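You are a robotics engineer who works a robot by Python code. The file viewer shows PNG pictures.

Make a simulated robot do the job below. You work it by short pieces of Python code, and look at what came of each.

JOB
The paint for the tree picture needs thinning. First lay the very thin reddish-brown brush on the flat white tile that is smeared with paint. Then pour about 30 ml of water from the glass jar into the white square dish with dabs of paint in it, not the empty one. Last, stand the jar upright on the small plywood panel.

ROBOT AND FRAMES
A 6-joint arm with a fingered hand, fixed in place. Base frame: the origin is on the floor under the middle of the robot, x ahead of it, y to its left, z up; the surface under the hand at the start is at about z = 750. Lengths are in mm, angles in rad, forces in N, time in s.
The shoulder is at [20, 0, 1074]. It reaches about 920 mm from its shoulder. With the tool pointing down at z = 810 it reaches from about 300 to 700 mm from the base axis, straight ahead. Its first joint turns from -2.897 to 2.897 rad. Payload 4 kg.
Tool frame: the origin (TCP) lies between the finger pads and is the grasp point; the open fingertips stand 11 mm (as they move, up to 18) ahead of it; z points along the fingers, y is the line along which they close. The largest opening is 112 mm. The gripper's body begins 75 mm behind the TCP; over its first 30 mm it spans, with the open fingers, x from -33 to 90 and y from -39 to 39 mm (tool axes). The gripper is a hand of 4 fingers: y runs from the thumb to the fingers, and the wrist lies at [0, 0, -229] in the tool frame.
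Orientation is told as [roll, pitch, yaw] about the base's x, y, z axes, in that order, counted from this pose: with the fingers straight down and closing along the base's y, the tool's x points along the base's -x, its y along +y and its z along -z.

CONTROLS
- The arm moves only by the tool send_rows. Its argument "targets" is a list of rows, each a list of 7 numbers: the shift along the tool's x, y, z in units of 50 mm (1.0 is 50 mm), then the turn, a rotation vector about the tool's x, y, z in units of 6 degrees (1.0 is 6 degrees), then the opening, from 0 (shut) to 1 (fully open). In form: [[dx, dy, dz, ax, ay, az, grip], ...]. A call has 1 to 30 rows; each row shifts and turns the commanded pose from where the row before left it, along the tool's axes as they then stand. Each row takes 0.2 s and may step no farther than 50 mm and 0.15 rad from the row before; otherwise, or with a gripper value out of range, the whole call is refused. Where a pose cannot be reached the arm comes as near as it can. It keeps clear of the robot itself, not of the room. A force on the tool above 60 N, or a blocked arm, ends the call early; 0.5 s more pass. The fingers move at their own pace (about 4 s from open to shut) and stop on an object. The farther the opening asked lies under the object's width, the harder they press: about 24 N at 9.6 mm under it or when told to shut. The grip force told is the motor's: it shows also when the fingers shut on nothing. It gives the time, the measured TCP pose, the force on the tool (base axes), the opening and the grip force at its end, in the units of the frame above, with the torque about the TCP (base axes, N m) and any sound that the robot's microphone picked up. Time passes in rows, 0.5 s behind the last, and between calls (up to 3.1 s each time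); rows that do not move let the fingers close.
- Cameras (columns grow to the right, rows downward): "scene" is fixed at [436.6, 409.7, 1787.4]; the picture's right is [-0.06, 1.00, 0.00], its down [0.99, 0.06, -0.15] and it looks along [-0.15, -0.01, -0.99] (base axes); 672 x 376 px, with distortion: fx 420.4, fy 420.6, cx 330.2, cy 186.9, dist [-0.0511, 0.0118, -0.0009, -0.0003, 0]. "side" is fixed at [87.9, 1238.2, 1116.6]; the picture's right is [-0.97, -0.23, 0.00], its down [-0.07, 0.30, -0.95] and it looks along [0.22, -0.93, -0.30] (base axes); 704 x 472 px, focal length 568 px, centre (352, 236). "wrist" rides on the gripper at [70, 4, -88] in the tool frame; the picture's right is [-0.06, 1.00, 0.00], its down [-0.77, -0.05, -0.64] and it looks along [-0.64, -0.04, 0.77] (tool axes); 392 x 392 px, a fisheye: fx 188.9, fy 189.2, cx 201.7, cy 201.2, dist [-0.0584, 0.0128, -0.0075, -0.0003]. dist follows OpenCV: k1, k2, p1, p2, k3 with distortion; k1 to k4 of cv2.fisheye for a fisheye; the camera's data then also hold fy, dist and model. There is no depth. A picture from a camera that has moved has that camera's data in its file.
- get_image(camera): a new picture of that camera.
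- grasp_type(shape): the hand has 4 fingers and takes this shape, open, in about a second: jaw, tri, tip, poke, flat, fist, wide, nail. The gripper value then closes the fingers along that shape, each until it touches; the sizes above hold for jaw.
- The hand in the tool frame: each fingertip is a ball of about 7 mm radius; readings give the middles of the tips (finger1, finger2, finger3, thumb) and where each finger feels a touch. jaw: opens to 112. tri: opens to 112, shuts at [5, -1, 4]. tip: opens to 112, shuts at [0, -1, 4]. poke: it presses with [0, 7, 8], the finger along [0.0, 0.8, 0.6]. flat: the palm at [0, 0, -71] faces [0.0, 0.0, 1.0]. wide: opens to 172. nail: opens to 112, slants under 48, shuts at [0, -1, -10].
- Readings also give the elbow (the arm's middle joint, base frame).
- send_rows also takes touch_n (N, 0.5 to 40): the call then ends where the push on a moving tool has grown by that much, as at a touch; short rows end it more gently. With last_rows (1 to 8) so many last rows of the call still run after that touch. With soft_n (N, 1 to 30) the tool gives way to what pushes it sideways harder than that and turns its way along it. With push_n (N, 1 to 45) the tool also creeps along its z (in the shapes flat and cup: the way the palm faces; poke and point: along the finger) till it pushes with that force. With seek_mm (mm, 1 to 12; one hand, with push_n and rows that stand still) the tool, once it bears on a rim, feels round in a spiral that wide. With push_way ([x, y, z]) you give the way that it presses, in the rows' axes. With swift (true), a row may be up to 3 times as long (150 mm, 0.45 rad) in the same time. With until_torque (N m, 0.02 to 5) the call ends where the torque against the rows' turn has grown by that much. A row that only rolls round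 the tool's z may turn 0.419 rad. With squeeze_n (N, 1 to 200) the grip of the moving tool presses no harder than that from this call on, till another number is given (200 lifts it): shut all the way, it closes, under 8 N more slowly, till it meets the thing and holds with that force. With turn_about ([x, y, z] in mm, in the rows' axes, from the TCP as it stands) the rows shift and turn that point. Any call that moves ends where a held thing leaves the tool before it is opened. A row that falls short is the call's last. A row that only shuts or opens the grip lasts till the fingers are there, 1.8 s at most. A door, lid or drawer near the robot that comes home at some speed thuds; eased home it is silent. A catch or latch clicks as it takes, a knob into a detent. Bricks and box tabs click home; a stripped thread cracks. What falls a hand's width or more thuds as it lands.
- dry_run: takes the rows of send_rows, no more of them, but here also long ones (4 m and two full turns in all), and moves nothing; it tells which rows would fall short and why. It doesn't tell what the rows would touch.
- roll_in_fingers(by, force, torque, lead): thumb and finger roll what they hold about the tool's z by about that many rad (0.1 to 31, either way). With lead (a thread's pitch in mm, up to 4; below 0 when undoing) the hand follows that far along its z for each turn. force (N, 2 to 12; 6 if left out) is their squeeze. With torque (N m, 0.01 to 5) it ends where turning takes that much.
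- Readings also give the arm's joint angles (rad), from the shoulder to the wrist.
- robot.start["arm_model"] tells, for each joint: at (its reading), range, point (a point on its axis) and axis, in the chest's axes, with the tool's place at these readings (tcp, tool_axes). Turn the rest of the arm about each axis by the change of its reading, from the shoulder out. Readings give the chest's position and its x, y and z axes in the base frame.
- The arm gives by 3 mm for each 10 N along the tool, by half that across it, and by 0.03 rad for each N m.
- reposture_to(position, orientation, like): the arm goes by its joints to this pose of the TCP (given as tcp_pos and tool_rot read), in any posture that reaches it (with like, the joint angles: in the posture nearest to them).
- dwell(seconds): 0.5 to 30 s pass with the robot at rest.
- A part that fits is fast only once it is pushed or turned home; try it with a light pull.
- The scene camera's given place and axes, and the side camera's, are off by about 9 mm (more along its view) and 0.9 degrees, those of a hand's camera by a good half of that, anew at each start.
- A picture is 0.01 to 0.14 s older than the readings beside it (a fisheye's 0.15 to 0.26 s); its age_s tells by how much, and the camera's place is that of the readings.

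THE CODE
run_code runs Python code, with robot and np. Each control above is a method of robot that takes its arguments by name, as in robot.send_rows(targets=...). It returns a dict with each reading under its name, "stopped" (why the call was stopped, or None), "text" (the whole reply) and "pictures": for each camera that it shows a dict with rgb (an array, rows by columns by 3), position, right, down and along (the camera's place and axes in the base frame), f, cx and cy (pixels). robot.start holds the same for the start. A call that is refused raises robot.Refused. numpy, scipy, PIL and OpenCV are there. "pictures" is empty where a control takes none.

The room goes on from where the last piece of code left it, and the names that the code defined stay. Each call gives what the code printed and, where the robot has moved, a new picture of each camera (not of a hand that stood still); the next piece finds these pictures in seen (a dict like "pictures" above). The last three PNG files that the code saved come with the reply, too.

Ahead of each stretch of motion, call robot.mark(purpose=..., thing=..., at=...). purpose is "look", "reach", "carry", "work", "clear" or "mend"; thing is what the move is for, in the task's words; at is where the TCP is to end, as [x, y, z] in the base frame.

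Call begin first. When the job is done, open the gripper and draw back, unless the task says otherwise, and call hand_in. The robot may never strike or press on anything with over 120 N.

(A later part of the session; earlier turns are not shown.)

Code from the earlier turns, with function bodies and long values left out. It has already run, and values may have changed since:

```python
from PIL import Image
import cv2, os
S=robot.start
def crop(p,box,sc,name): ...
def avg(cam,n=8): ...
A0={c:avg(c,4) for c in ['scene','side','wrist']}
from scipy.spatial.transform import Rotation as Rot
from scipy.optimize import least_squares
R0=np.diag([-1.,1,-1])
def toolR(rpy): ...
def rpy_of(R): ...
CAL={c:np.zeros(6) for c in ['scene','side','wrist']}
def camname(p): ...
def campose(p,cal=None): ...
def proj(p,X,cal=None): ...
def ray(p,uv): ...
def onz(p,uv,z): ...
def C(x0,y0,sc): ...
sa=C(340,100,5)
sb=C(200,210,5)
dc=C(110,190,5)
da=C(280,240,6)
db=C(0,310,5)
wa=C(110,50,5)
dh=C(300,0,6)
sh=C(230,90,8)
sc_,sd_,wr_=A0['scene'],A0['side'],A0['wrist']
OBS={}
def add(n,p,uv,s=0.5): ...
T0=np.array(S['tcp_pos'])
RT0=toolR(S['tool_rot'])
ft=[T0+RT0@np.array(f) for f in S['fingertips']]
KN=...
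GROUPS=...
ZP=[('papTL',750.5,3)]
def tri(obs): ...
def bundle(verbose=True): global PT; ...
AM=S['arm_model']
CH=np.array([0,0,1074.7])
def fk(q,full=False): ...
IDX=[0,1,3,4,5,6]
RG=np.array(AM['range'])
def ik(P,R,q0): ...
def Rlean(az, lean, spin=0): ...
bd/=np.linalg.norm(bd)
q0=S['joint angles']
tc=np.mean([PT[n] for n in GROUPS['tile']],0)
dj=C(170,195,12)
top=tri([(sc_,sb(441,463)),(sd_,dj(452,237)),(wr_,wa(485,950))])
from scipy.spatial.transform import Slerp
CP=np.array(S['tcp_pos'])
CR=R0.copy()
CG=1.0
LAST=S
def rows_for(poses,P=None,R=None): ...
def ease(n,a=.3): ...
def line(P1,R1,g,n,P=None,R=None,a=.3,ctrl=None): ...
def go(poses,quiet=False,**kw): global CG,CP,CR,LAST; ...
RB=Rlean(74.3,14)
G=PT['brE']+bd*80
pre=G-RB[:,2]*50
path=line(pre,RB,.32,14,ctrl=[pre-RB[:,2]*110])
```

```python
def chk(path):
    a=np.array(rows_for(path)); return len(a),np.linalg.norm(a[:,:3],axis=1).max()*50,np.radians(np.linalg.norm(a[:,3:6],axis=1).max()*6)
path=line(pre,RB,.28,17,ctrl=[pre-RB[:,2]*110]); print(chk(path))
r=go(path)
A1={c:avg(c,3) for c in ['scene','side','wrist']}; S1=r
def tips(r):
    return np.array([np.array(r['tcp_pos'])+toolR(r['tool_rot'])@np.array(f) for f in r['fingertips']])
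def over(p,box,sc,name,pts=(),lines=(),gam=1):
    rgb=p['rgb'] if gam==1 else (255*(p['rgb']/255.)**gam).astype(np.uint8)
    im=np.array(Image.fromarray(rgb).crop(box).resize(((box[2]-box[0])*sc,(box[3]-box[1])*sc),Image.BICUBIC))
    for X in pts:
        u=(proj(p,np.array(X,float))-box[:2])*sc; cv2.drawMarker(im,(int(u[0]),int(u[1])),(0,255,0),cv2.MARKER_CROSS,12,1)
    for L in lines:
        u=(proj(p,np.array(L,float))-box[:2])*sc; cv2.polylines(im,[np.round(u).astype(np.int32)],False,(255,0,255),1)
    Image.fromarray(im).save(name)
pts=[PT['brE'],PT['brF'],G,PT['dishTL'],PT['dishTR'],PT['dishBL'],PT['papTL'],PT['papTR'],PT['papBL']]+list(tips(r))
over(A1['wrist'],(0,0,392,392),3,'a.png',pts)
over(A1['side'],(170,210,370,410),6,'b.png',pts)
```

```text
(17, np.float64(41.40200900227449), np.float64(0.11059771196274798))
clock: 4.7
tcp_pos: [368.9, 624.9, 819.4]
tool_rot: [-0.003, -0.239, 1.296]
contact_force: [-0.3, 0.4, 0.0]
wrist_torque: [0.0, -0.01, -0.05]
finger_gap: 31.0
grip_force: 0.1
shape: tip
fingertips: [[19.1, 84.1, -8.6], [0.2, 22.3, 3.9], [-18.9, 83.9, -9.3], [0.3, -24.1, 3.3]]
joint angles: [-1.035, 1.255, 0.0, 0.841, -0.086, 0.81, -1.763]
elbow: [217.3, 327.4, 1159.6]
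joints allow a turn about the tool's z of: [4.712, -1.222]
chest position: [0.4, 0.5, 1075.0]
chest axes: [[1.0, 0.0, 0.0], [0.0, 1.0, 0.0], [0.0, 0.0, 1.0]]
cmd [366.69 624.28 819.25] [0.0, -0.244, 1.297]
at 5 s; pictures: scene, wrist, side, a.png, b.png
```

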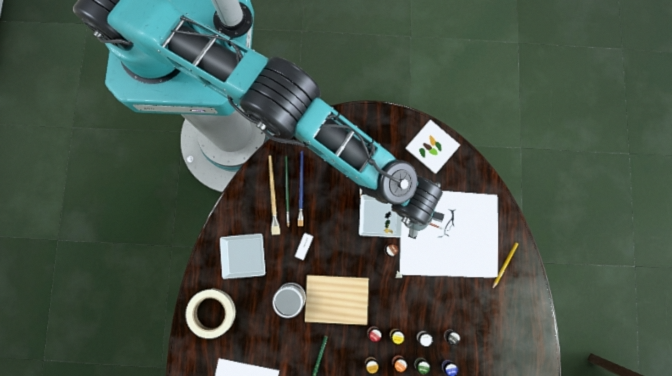

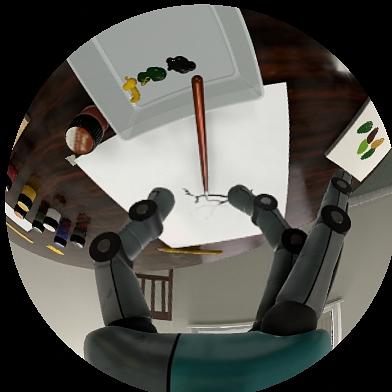

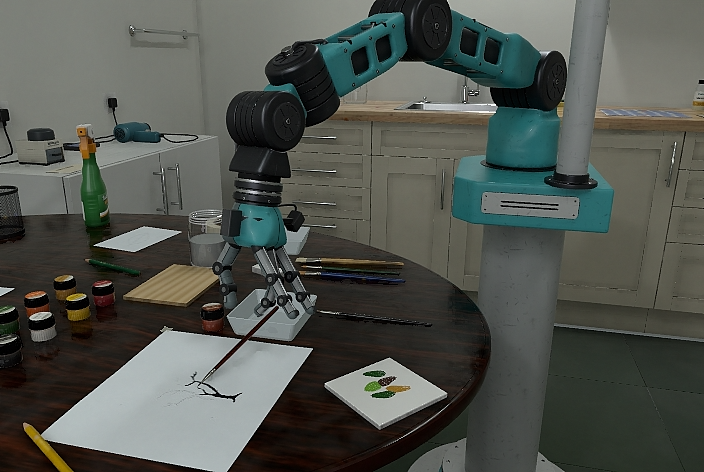

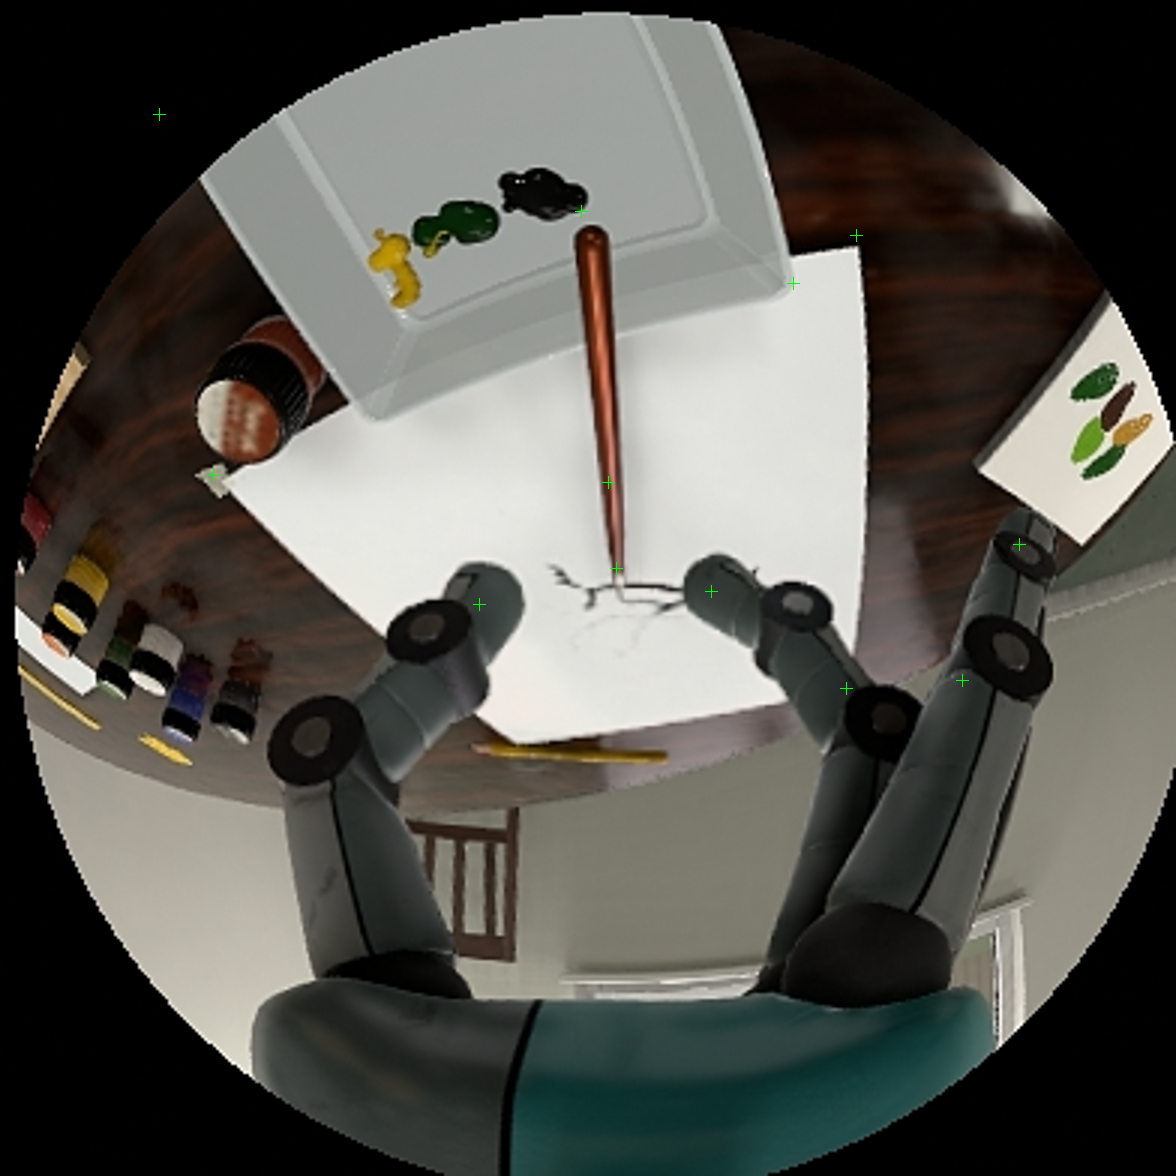

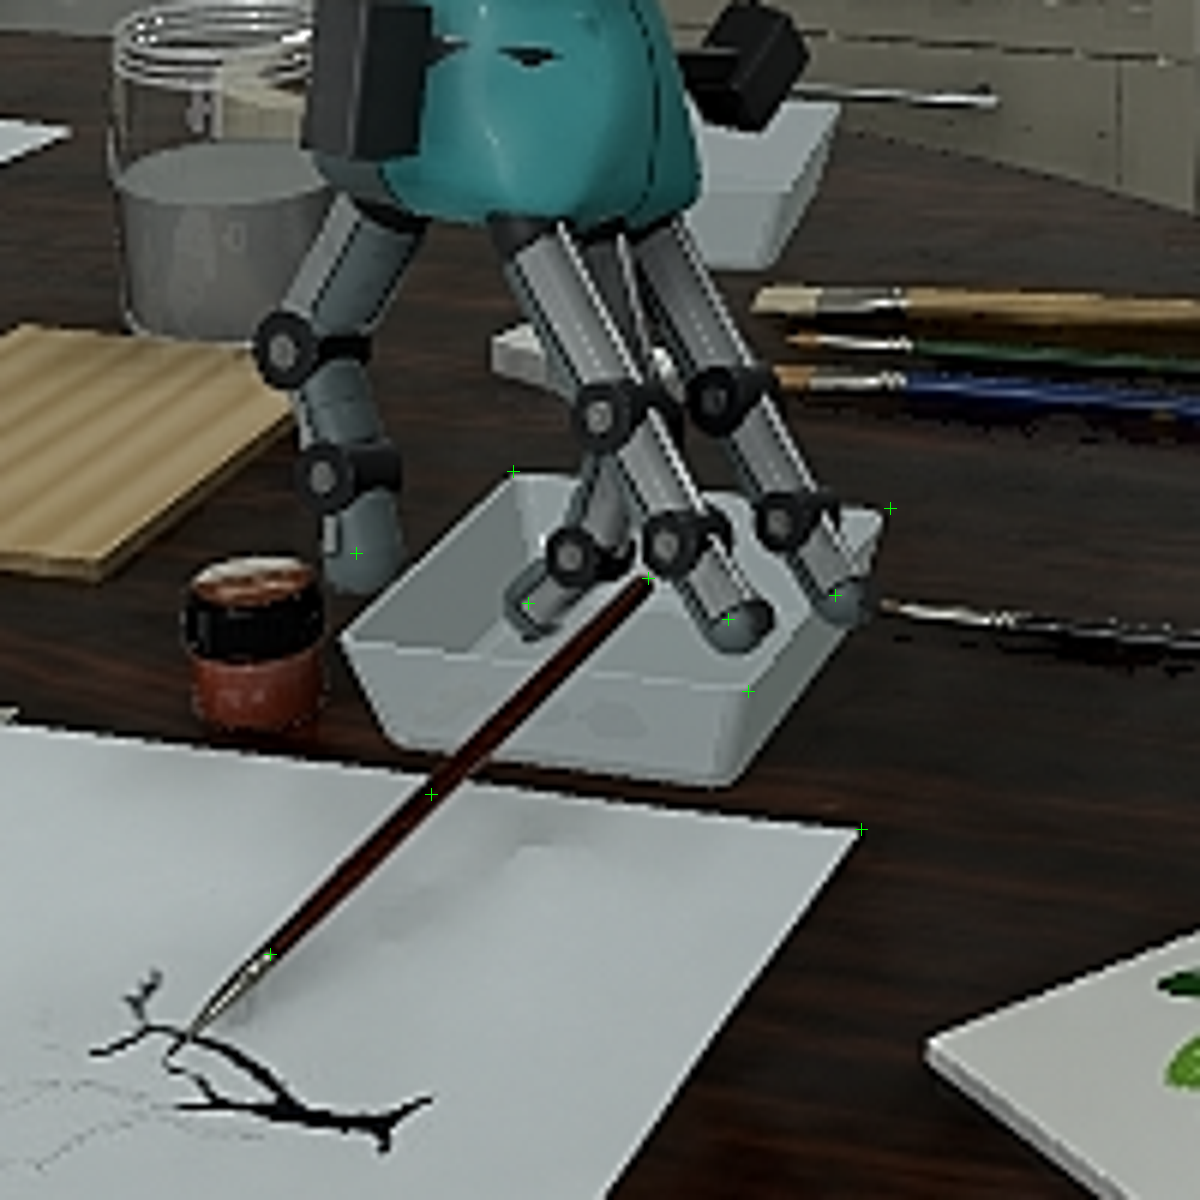

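```python
w3=C(0,0,3); d1=C(170,210,6); w1=A1['wrist']
add('brE',w1,w3(591,232),1); add('brF',w1,w3(619,574),1); add('papTL',w1,w3(859,245),.7); add('papBL',w1,w3(224,483),1); add('dishTR',w1,w3(795,294),1.5)
add('tileB',w1,w3(978,464),.7); add('tileR',w1,w3(1082,546),.7); add('pencil',w1,w3(470,748),1)
add('dishBR',w1,w3(372,424),1.5); add('dishBR',sd_,dc(582,632),.7)
tp=tips(S1)
KN+=[(A1['side'],d1(364,560),tp[3],.8),(A1['side'],d1(534,607),tp[1],.7),(A1['side'],d1(735,622),tp[2],.7),(A1['side'],d1(841,598),tp[0],.7),
     (w1,w3(483,601),tp[3],1),(w1,w3(716,588),tp[1],1)]
bundle()
bd=PT['brF']-PT['brE']; print(np.linalg.norm(bd)); bd/=np.linalg.norm(bd)
print('az',np.degrees(np.arctan2(bd[1],bd[0])),'slope',np.degrees(np.arcsin(bd[2])), PT['brE']+80*bd)
print(fk(S1['joint angles'])[0], fk(S['joint angles'])[0])
over(w1,(150,60,260,220),8,'a.png',[PT['brE'],PT['brF'],PT['brE']+80*bd]+list(tp))
```

```text
scene [  0.41  -0.6  -15.73] [-0.66  0.48  0.71]
side [ 5.3  -1.    5.89] [ 0.23 -0.1  -0.2 ]
wrist [-0.78 -2.91  2.95] [-0.25  0.03 -0.03]
tileT [109.44 663.56 754.85] [0.7, 0.3]
tileR [172.6  740.74 755.04] [0.2, 0.2, 0.4, 0.9]
tileB [250.14 677.4  754.78] [0.5, 0.5, 0.7, 1.9]
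tileL [187.18 599.24 754.88] [0.2, 0.2, 0.5]
papTL [289.81 592.4  750.66] [0.7, 0.3, 0.3, 0.2]
papTR [297.38 838.85 750.73] [0.3, 0.6]
papBR [503.92 836.78 750.75] [0.5, 0.1, 0.4]
papBL [504.86 593.55 750.72] [0.7, 0.2, 1.8]
panTL [516.33 363.47 756.01] [0.5, 0.7, 0.5]
panTR [516.68 515.63 755.95] [0.1, 0.3, 0.2]
panBR [627.61 515.09 756.01] [0.6, 0.3, 0.4]
panBL [627.71 363.85 756.06] [0.2, 0.2, 0.5]
dishTL [315.05 485.69 779.36] [0.9, 0.8, 1.5]
dishBL [415.06 486.11 779.36] [0.3, 0.1, 0.2]
dishTR [316.   590.12 779.39] [0.2, 0.4, 0.5]
edBL [532.74 161.82 779.38] [0.7, 0.5, 0.1]
edTL [434.34 149.04 779.41] [0.8, 0.1, 0.7]
edTR [418.42 251.4  779.31] [0.3, 0.8, 2.3]
edBR [518.39 264.39 779.39] [1.0, 0.4, 0.6]
p2TL [725.1  159.82 750.62] [0.3, 0.7, 0.4]
blueE [206.15 335.44 752.87] [0.3, 0.3]
yelE [221.19 254.09 753.9 ] [0.2, 0.2, 0.4]
brE [349.15 563.39 790.95] [0.5, 0.1, 0.7, 1.2]
brF [383.86 685.9  759.67] [0.6, 0.4, 0.2, 0.5]
pencil [529.8  824.04 756.54] [0.3, 0.1, 0.4, 1.1]
dishBR [413.77 589.14 779.46] [0.7, 0.8]
[array([0.1, 0.7]), array([-0.1,  0.2]), array([-0. ,  0.3]), array([-0.4,  0. ]), array([ 0.1, -0.1]), array([ 0.2, -0.1]), array([-1.1, -2.5]), array([-0.7, -0.7]), array([-0.3, -0.4]), array([-0.6, -0.3]), array([-0.4, -0.2]), array([0.8, 0.3]), array([-0.5,  0.4])]
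131.12327311181164
az 74.18206696697081 slope -13.800399530703816 [370.33 638.14 771.87]
[366.66 623.5  818.95] [ 268.93  333.81 1045.47]
at 5 s; pictures: a.png
```

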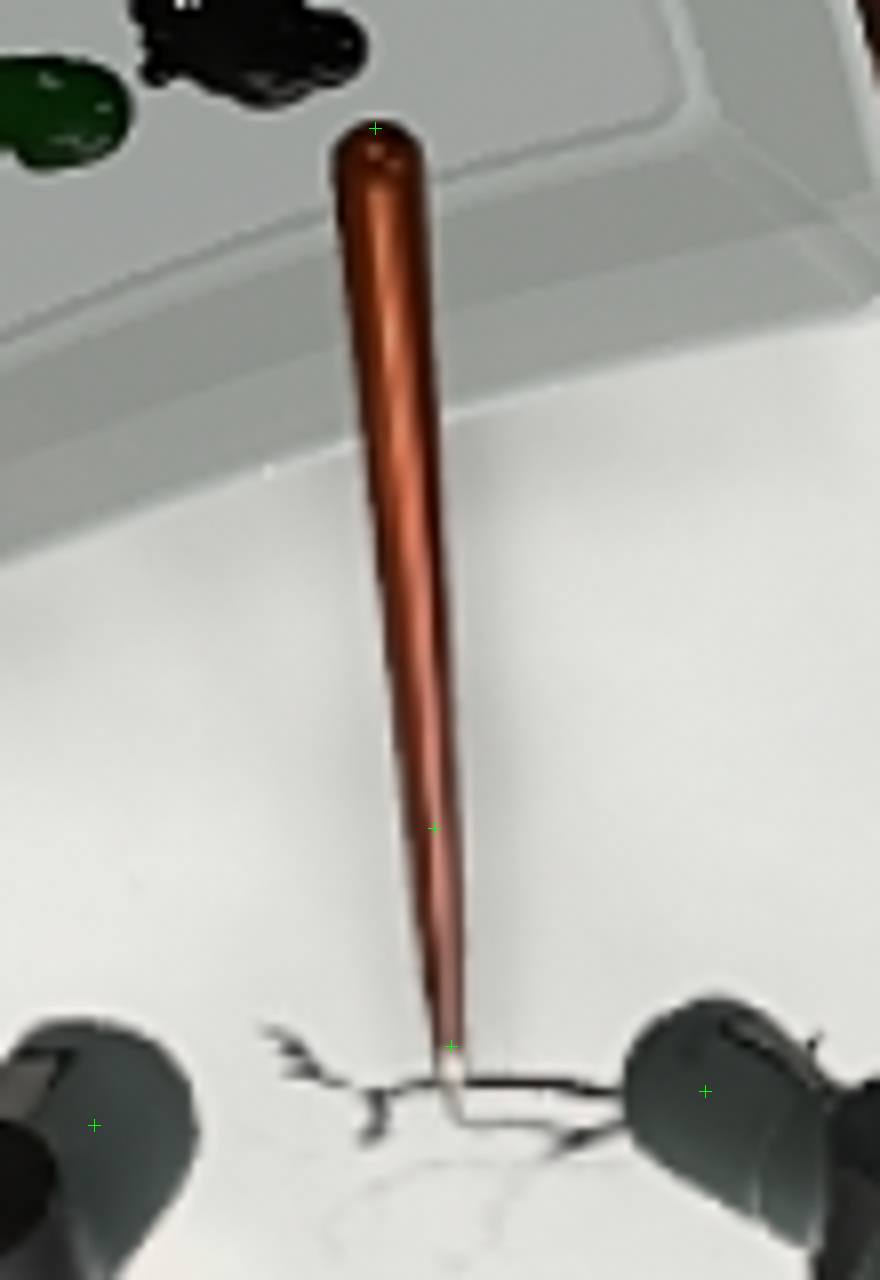

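```python
G=PT['brE']+73*bd
off=np.array(S1['tcp_pos'])-CP
tgt=G-RB@np.array([0,-.3,4.5])-off*0.8
print(G,tgt,off)
robot.mark(purpose='reach',thing='very thin reddish-brown brush',at=tgt.tolist())
r=go(line(tgt,RB,.16,6)); S2=r
A2={c:avg(c,3) for c in ['side','wrist']}
pts=[PT['brE'],PT['brF'],G]+list(tips(r))
over(A2['wrist'],(130,90,290,270),6,'a.png',pts)
over(A2['side'],(190,290,330,400),8,'b.png',pts)
```

```text
[368.47 631.6  773.54] [366.12 630.14 777.78] [2.21 0.62 0.15]
clock: 6.2
tcp_pos: [366.5, 629.7, 777.9]
tool_rot: [-0.003, -0.239, 1.294]
contact_force: [-0.4, 0.8, 1.1]
wrist_torque: [-0.02, 0.02, -0.03]
finger_gap: 18.8
grip_force: 0.2
shape: tip
fingertips: [[19.4, 82.4, -7.9], [0.2, 15.1, 4.0], [-18.8, 85.9, -9.4], [-0.3, -16.7, 2.9]]
joint angles: [-1.042, 1.351, 0.0, 0.757, -0.082, 0.798, -1.759]
elbow: [213.8, 334.0, 1122.3]
joints allow a turn about the tool's z of: [4.712, -1.222]
chest position: [0.4, 0.5, 1075.0]
chest axes: [[1.0, 0.0, 0.0], [0.0, 1.0, 0.0], [0.0, 0.0, 1.0]]
cmd [366.12 630.14 777.78] [0.0, -0.244, 1.297]
at 6 s; pictures: scene, wrist, side, a.png, b.png
```

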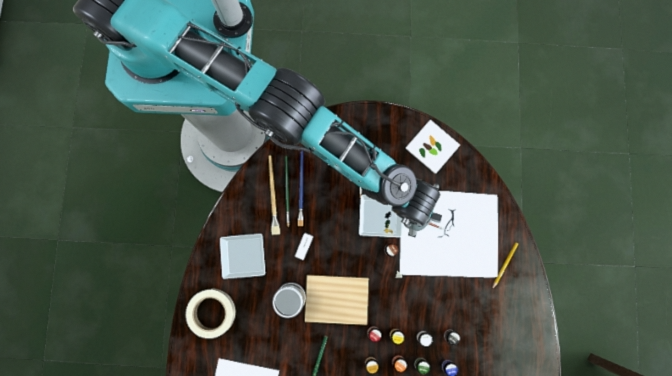

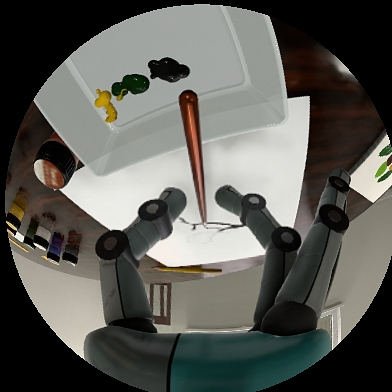

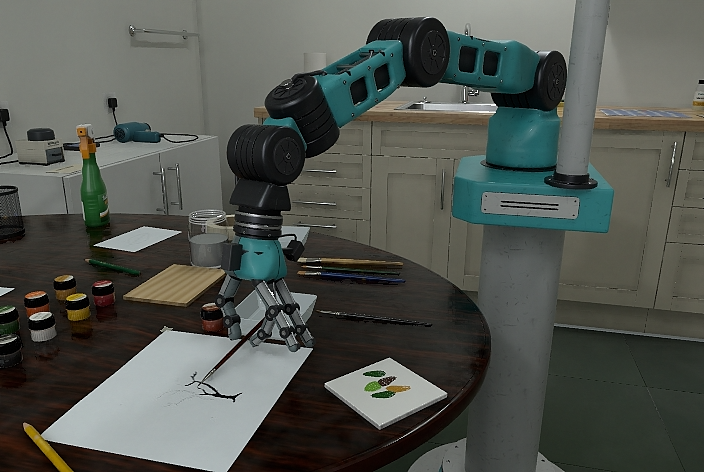

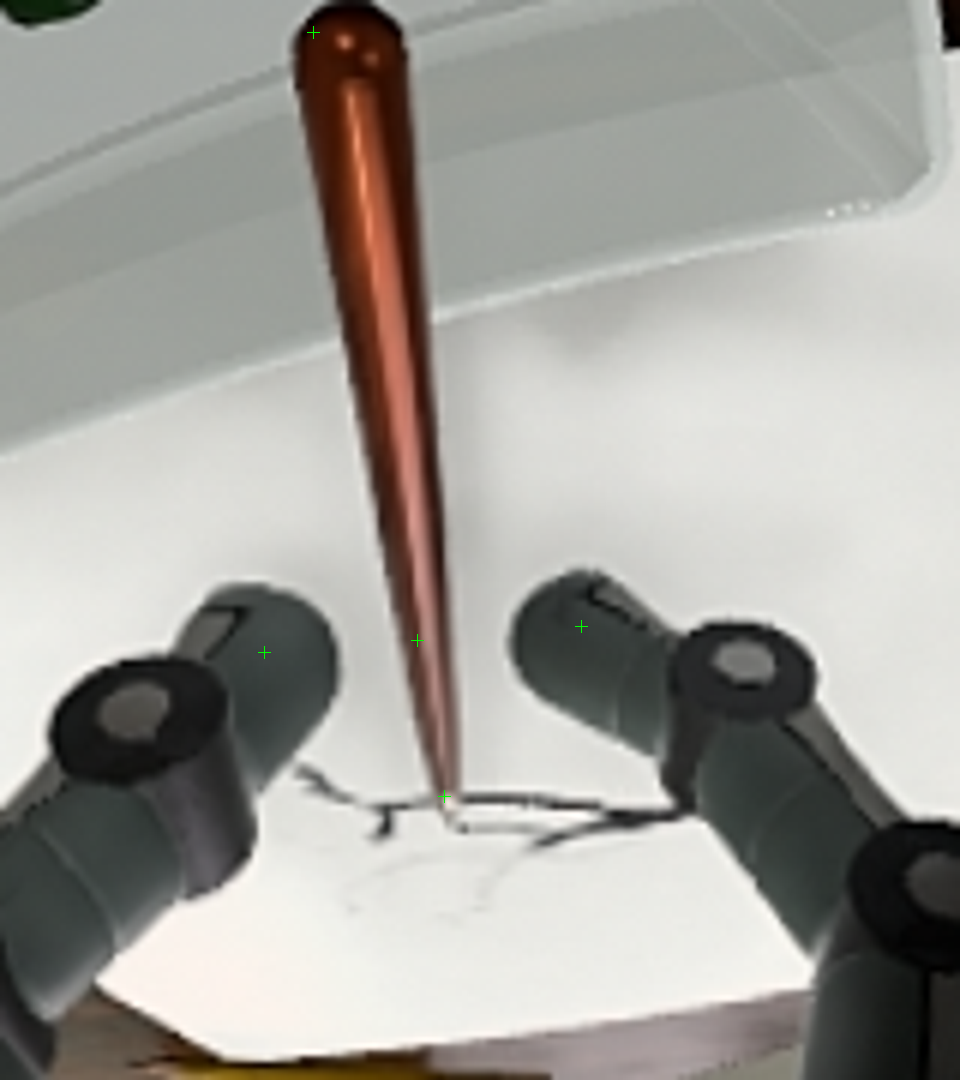

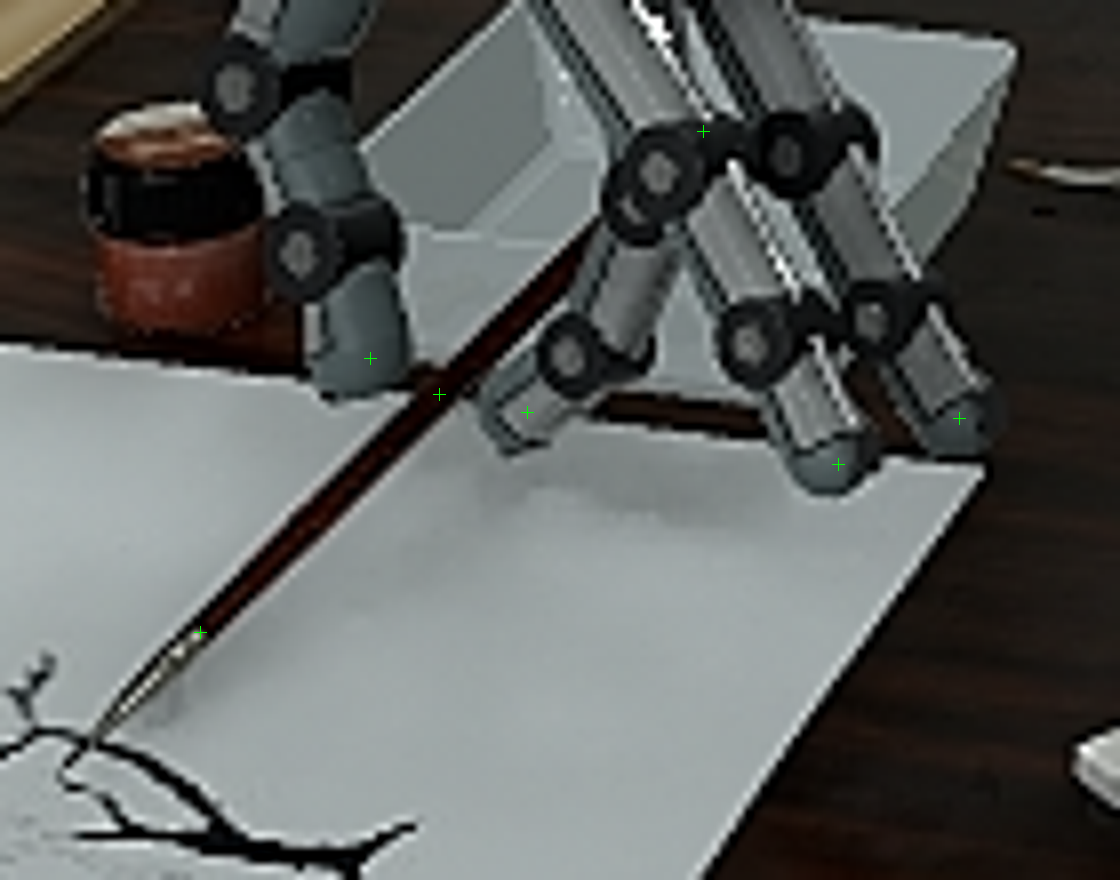

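```python
r=go([(CP,CR,0.)]*2,squeeze_n=7); S3=r
A3={c:avg(c,3) for c in ['side','wrist']}
pts=[PT['brE'],PT['brF'],G]+list(tips(r))
over(A3['wrist'],(130,80,290,260),6,'a.png',pts)
over(A3['side'],(190,290,330,400),8,'b.png',pts)
```

```text
clock: 8.1
tcp_pos: [366.6, 629.7, 778.4]
tool_rot: [-0.003, -0.241, 1.294]
contact_force: [0.0, 0.0, 0.6]
mean force: [-0.1, -0.09, 0.34]
wrist_torque: [-0.02, -0.02, 0.01]
finger_gap: 1.5
grip_force: 7.4
shape: tip
fingertips: [[19.3, 72.0, 0.0], [0.1, 5.5, 4.2], [-19.5, 74.2, -1.6], [-0.5, -8.7, 3.8]]
touch: [-, [0.2, 1.0, 5.4], -, [0.8, -4.5, 5.2]]
joint angles: [-1.042, 1.349, 0.0, 0.759, -0.082, 0.796, -1.759]
elbow: [216.2, 333.7, 1122.7]
joints allow a turn about the tool's z of: [4.712, -1.222]
chest position: [0.4, 0.5, 1075.0]
chest axes: [[1.0, 0.0, 0.0], [0.0, 1.0, 0.0], [0.0, 0.0, 1.0]]
cmd [366.12 630.14 777.78] [0.0, -0.244, 1.297]
at 8 s; pictures: scene, wrist, side, a.png, b.png
```

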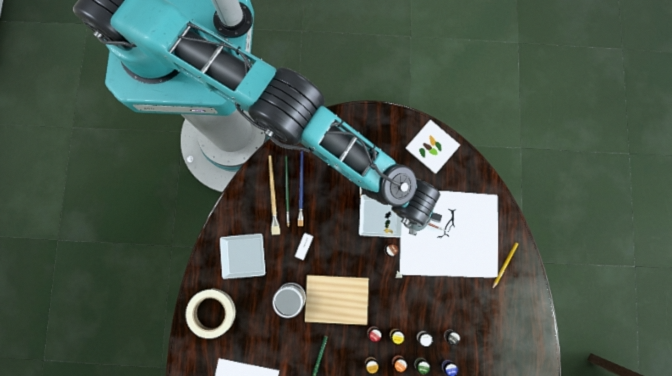

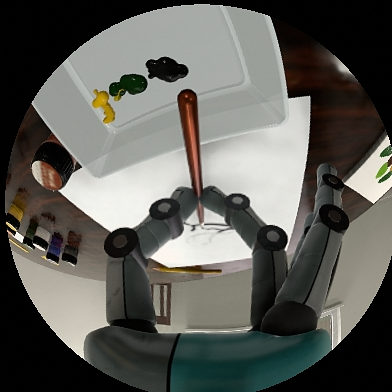

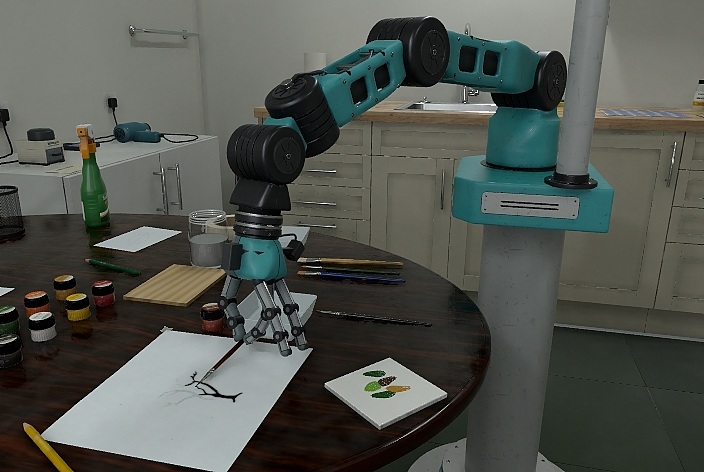

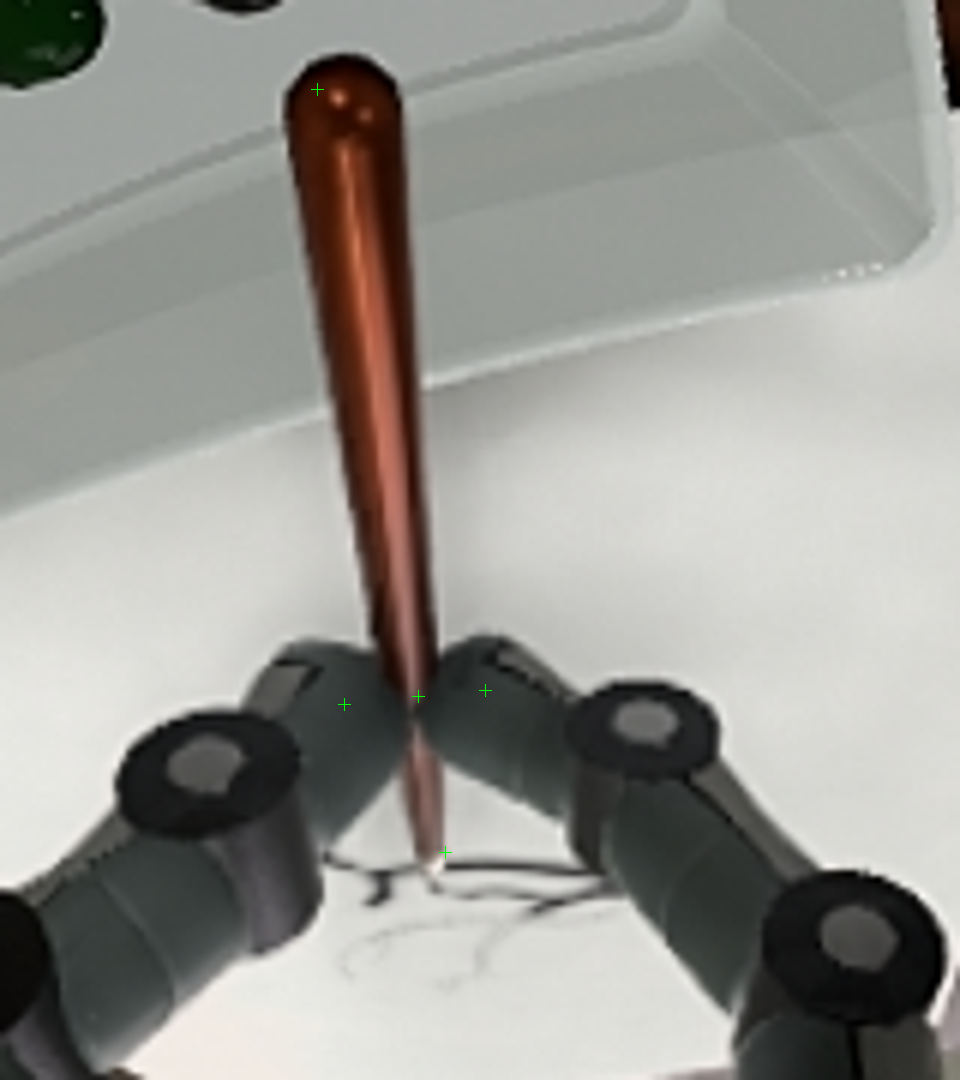

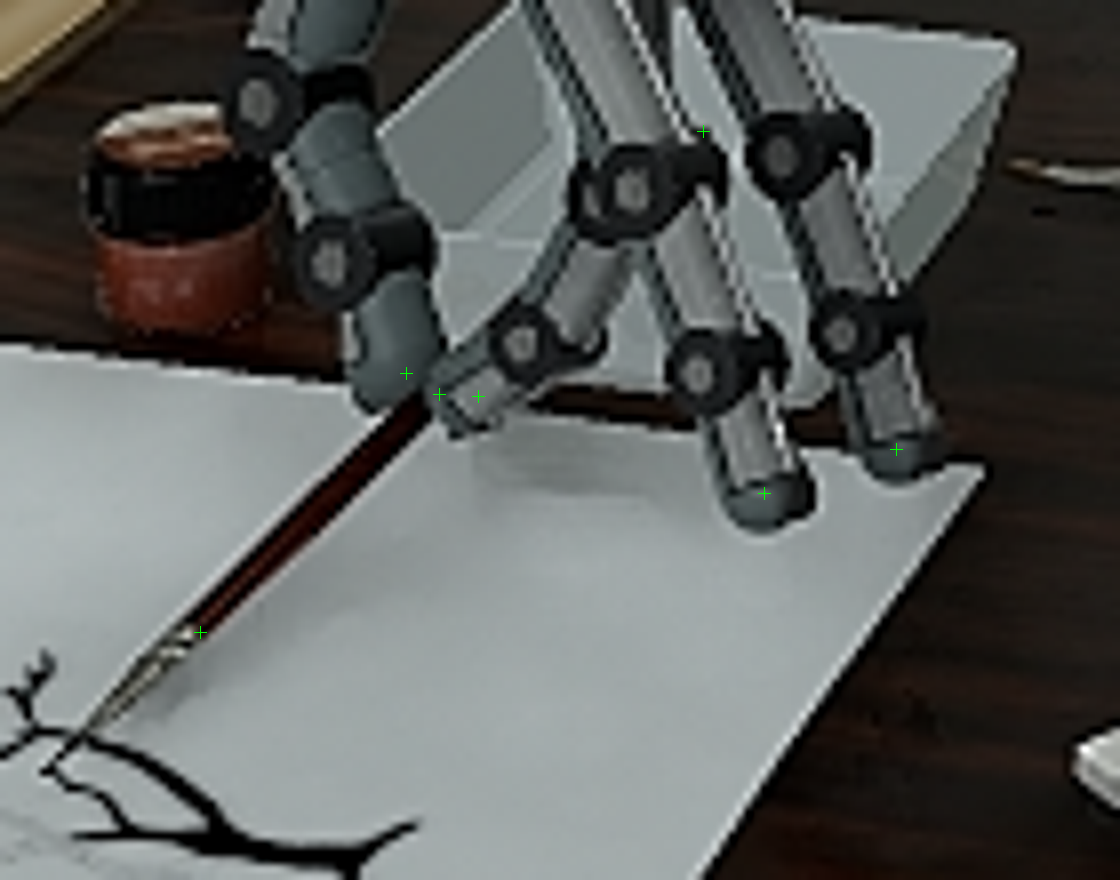

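```python
tc=np.mean([PT[n] for n in GROUPS['tile']],0); dg=PT['tileR']-PT['tileL']; dg[2]=0; dg/=np.linalg.norm(dg)
azT=np.degrees(np.arctan2(dg[1],dg[0]))
RT=Rot.from_rotvec(dg*np.radians(6)).as_matrix()@Rlean(azT+.5,27.8)
gb=np.array([0.3,-1.5,5.8])
print(tc,azT,[ (RT@(np.array(f)-gb))[2] for f in S3['fingertips']])
placeP=tc-4*dg+[0,0,6]-RT@gb
hov=placeP+[0,0,18]
path=line(hov,RT,0.,16,ctrl=[CP+[0,0,70],hov+[0,0,50]]); print(chk(path)); print(robot.dry_run(targets=rows_for(path))['text'])
robot.mark(purpose='carry',thing='very thin reddish-brown brush',at=placeP.tolist())
r=go(path); S4=r
A4={c:avg(c,3) for c in ['side','wrist','scene']}
bt=RB.T@bd
pp=lambda L: CP+CR@(gb+bt*(L-73))
pts=[pp(0),pp(131),pp(160),tc]+[PT[n] for n in GROUPS['tile']]+list(tips(r))
over(A4['wrist'],(60,60,340,300),4,'a.png',pts)
over(A4['side'],(310,310,460,440),8,'b.png',pts)
```

```text
[179.84 670.23 754.89] 95.88044358949547 [np.float64(3.9544122237443147), np.float64(2.2314946626747068), np.float64(23.619239904144862), np.float64(1.3777540604144414)]
(16, np.float64(25.165233100906946), np.float64(0.040621796076037275))
every row is in reach
fingertips at the last pose, as now bent (base frame): [[110.0, 639.0, 783.0], [174.0, 665.0, 781.0], [106.0, 672.0, 801.0], [188.0, 666.0, 780.0]]
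STOPPED stopped in row 4: the held thing left the tool; the commanded pose is now the measured one
clock: 9.3
tcp_pos: [356.6, 632.7, 803.4]
tool_rot: [0.015, -0.273, 1.344]
contact_force: [-0.5, -0.1, 1.4]
wrist_torque: [-0.03, 0.02, 0.01]
finger_gap: 0.4
grip_force: 7.4
shape: tip
fingertips: [[18.6, 66.5, 3.5], [0.6, 3.1, 3.1], [-18.9, 67.6, 1.7], [-0.1, -8.6, 2.2]]
joint angles: [-1.037, 1.281, 0.0, 0.846, -0.131, 0.754, -1.777]
elbow: [215.5, 330.6, 1148.9]
joints allow a turn about the tool's z of: [4.712, -1.222]
chest position: [0.4, 0.5, 1075.0]
chest axes: [[1.0, 0.0, 0.0], [0.0, 1.0, 0.0], [0.0, 0.0, 1.0]]
stopped in row 4: the held thing left the tool; the commanded pose is now the measured one
cmd [356.6 632.7 803.4] [0.015, -0.273, 1.344]
at 9 s; pictures: scene, wrist, side, a.png, b.png
```

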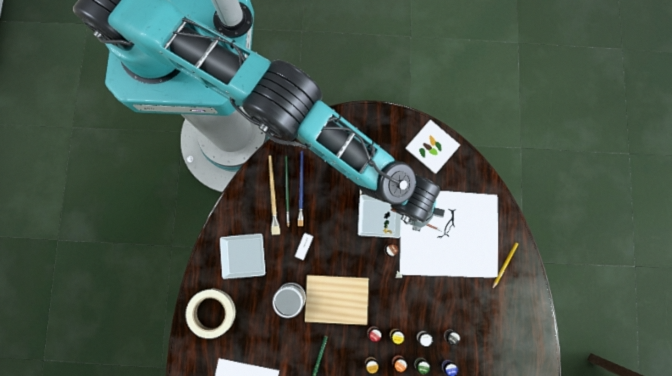

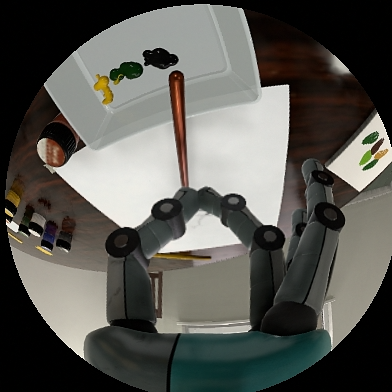

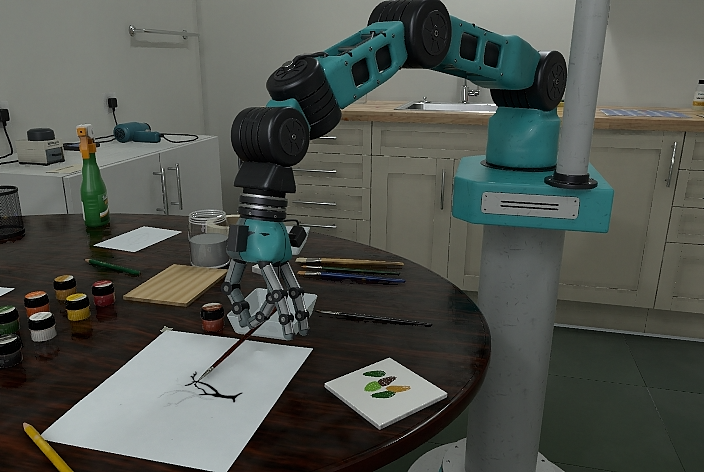

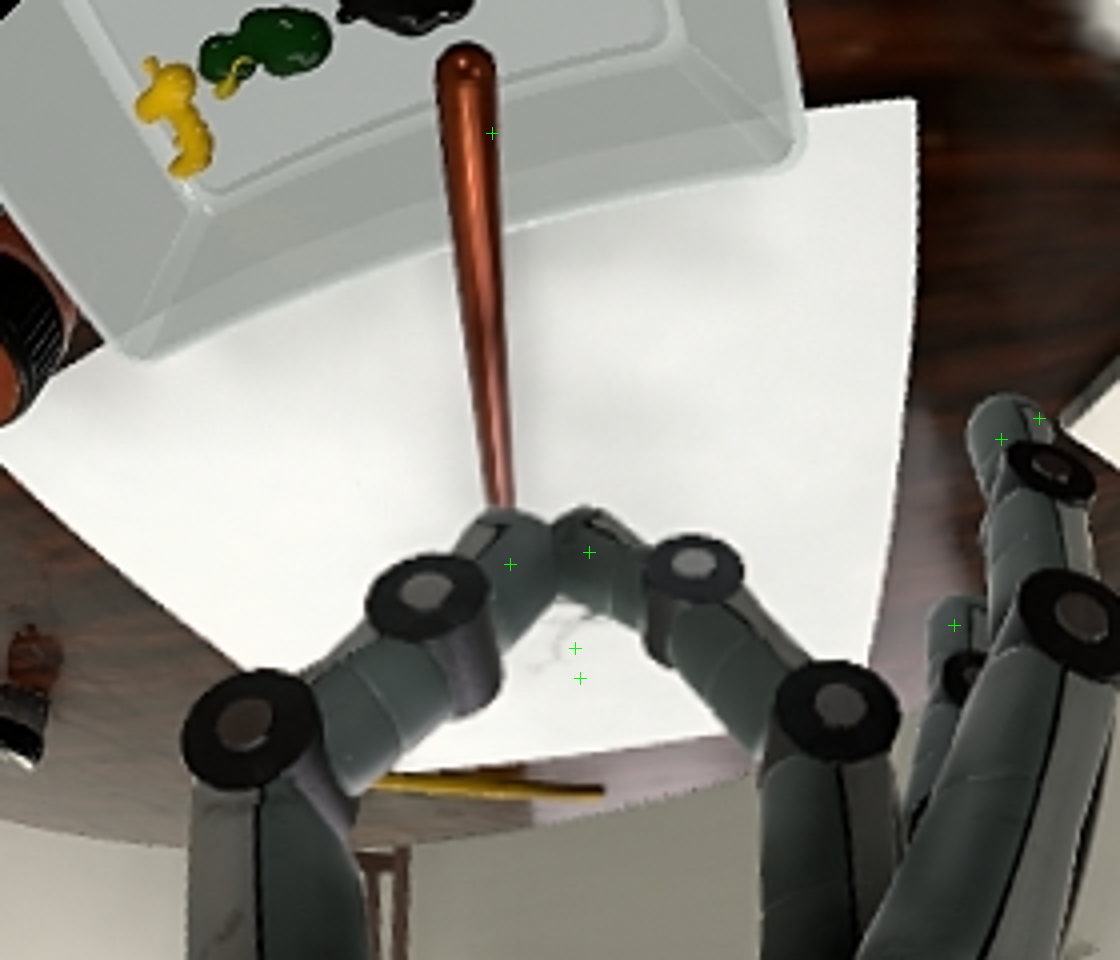

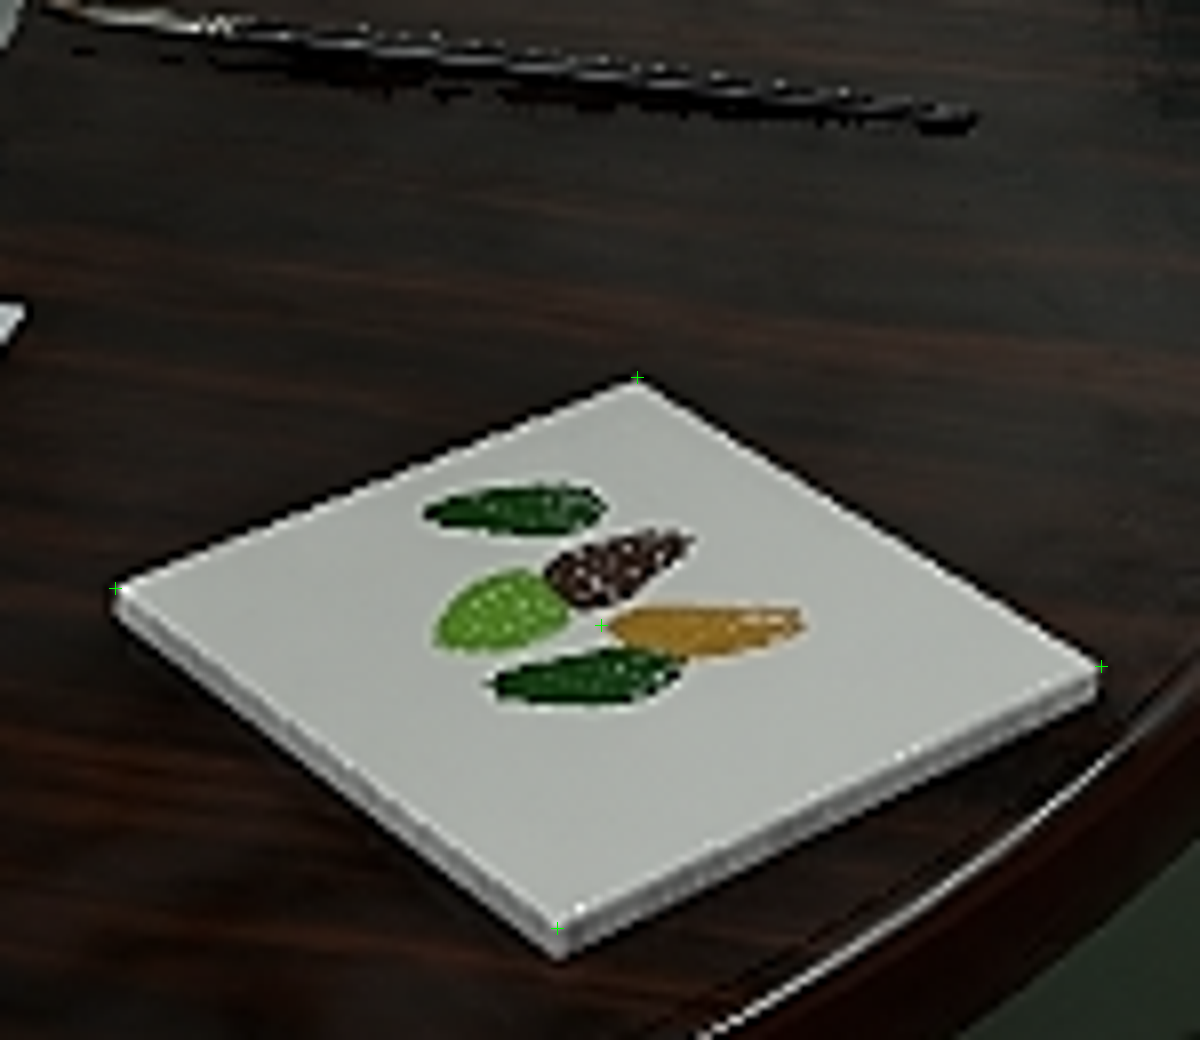

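```python
over(A4['side'],(190,290,330,400),8,'a.png',[PT['brE'],PT['brF'],G,PT['dishTL'],PT['dishBR'],PT['dishTR']])
over(A4['wrist'],(130,50,300,220),6,'b.png',[PT['brE'],PT['brF'],G,PT['dishTR'],PT['papTL']])
over(A4['scene'],(345,180,475,260),9,'c.png',[PT['brE'],PT['brF'],G,PT['dishTL'],PT['dishBL']])
```

```text
at 9 s; pictures: a.png, b.png, c.png
```

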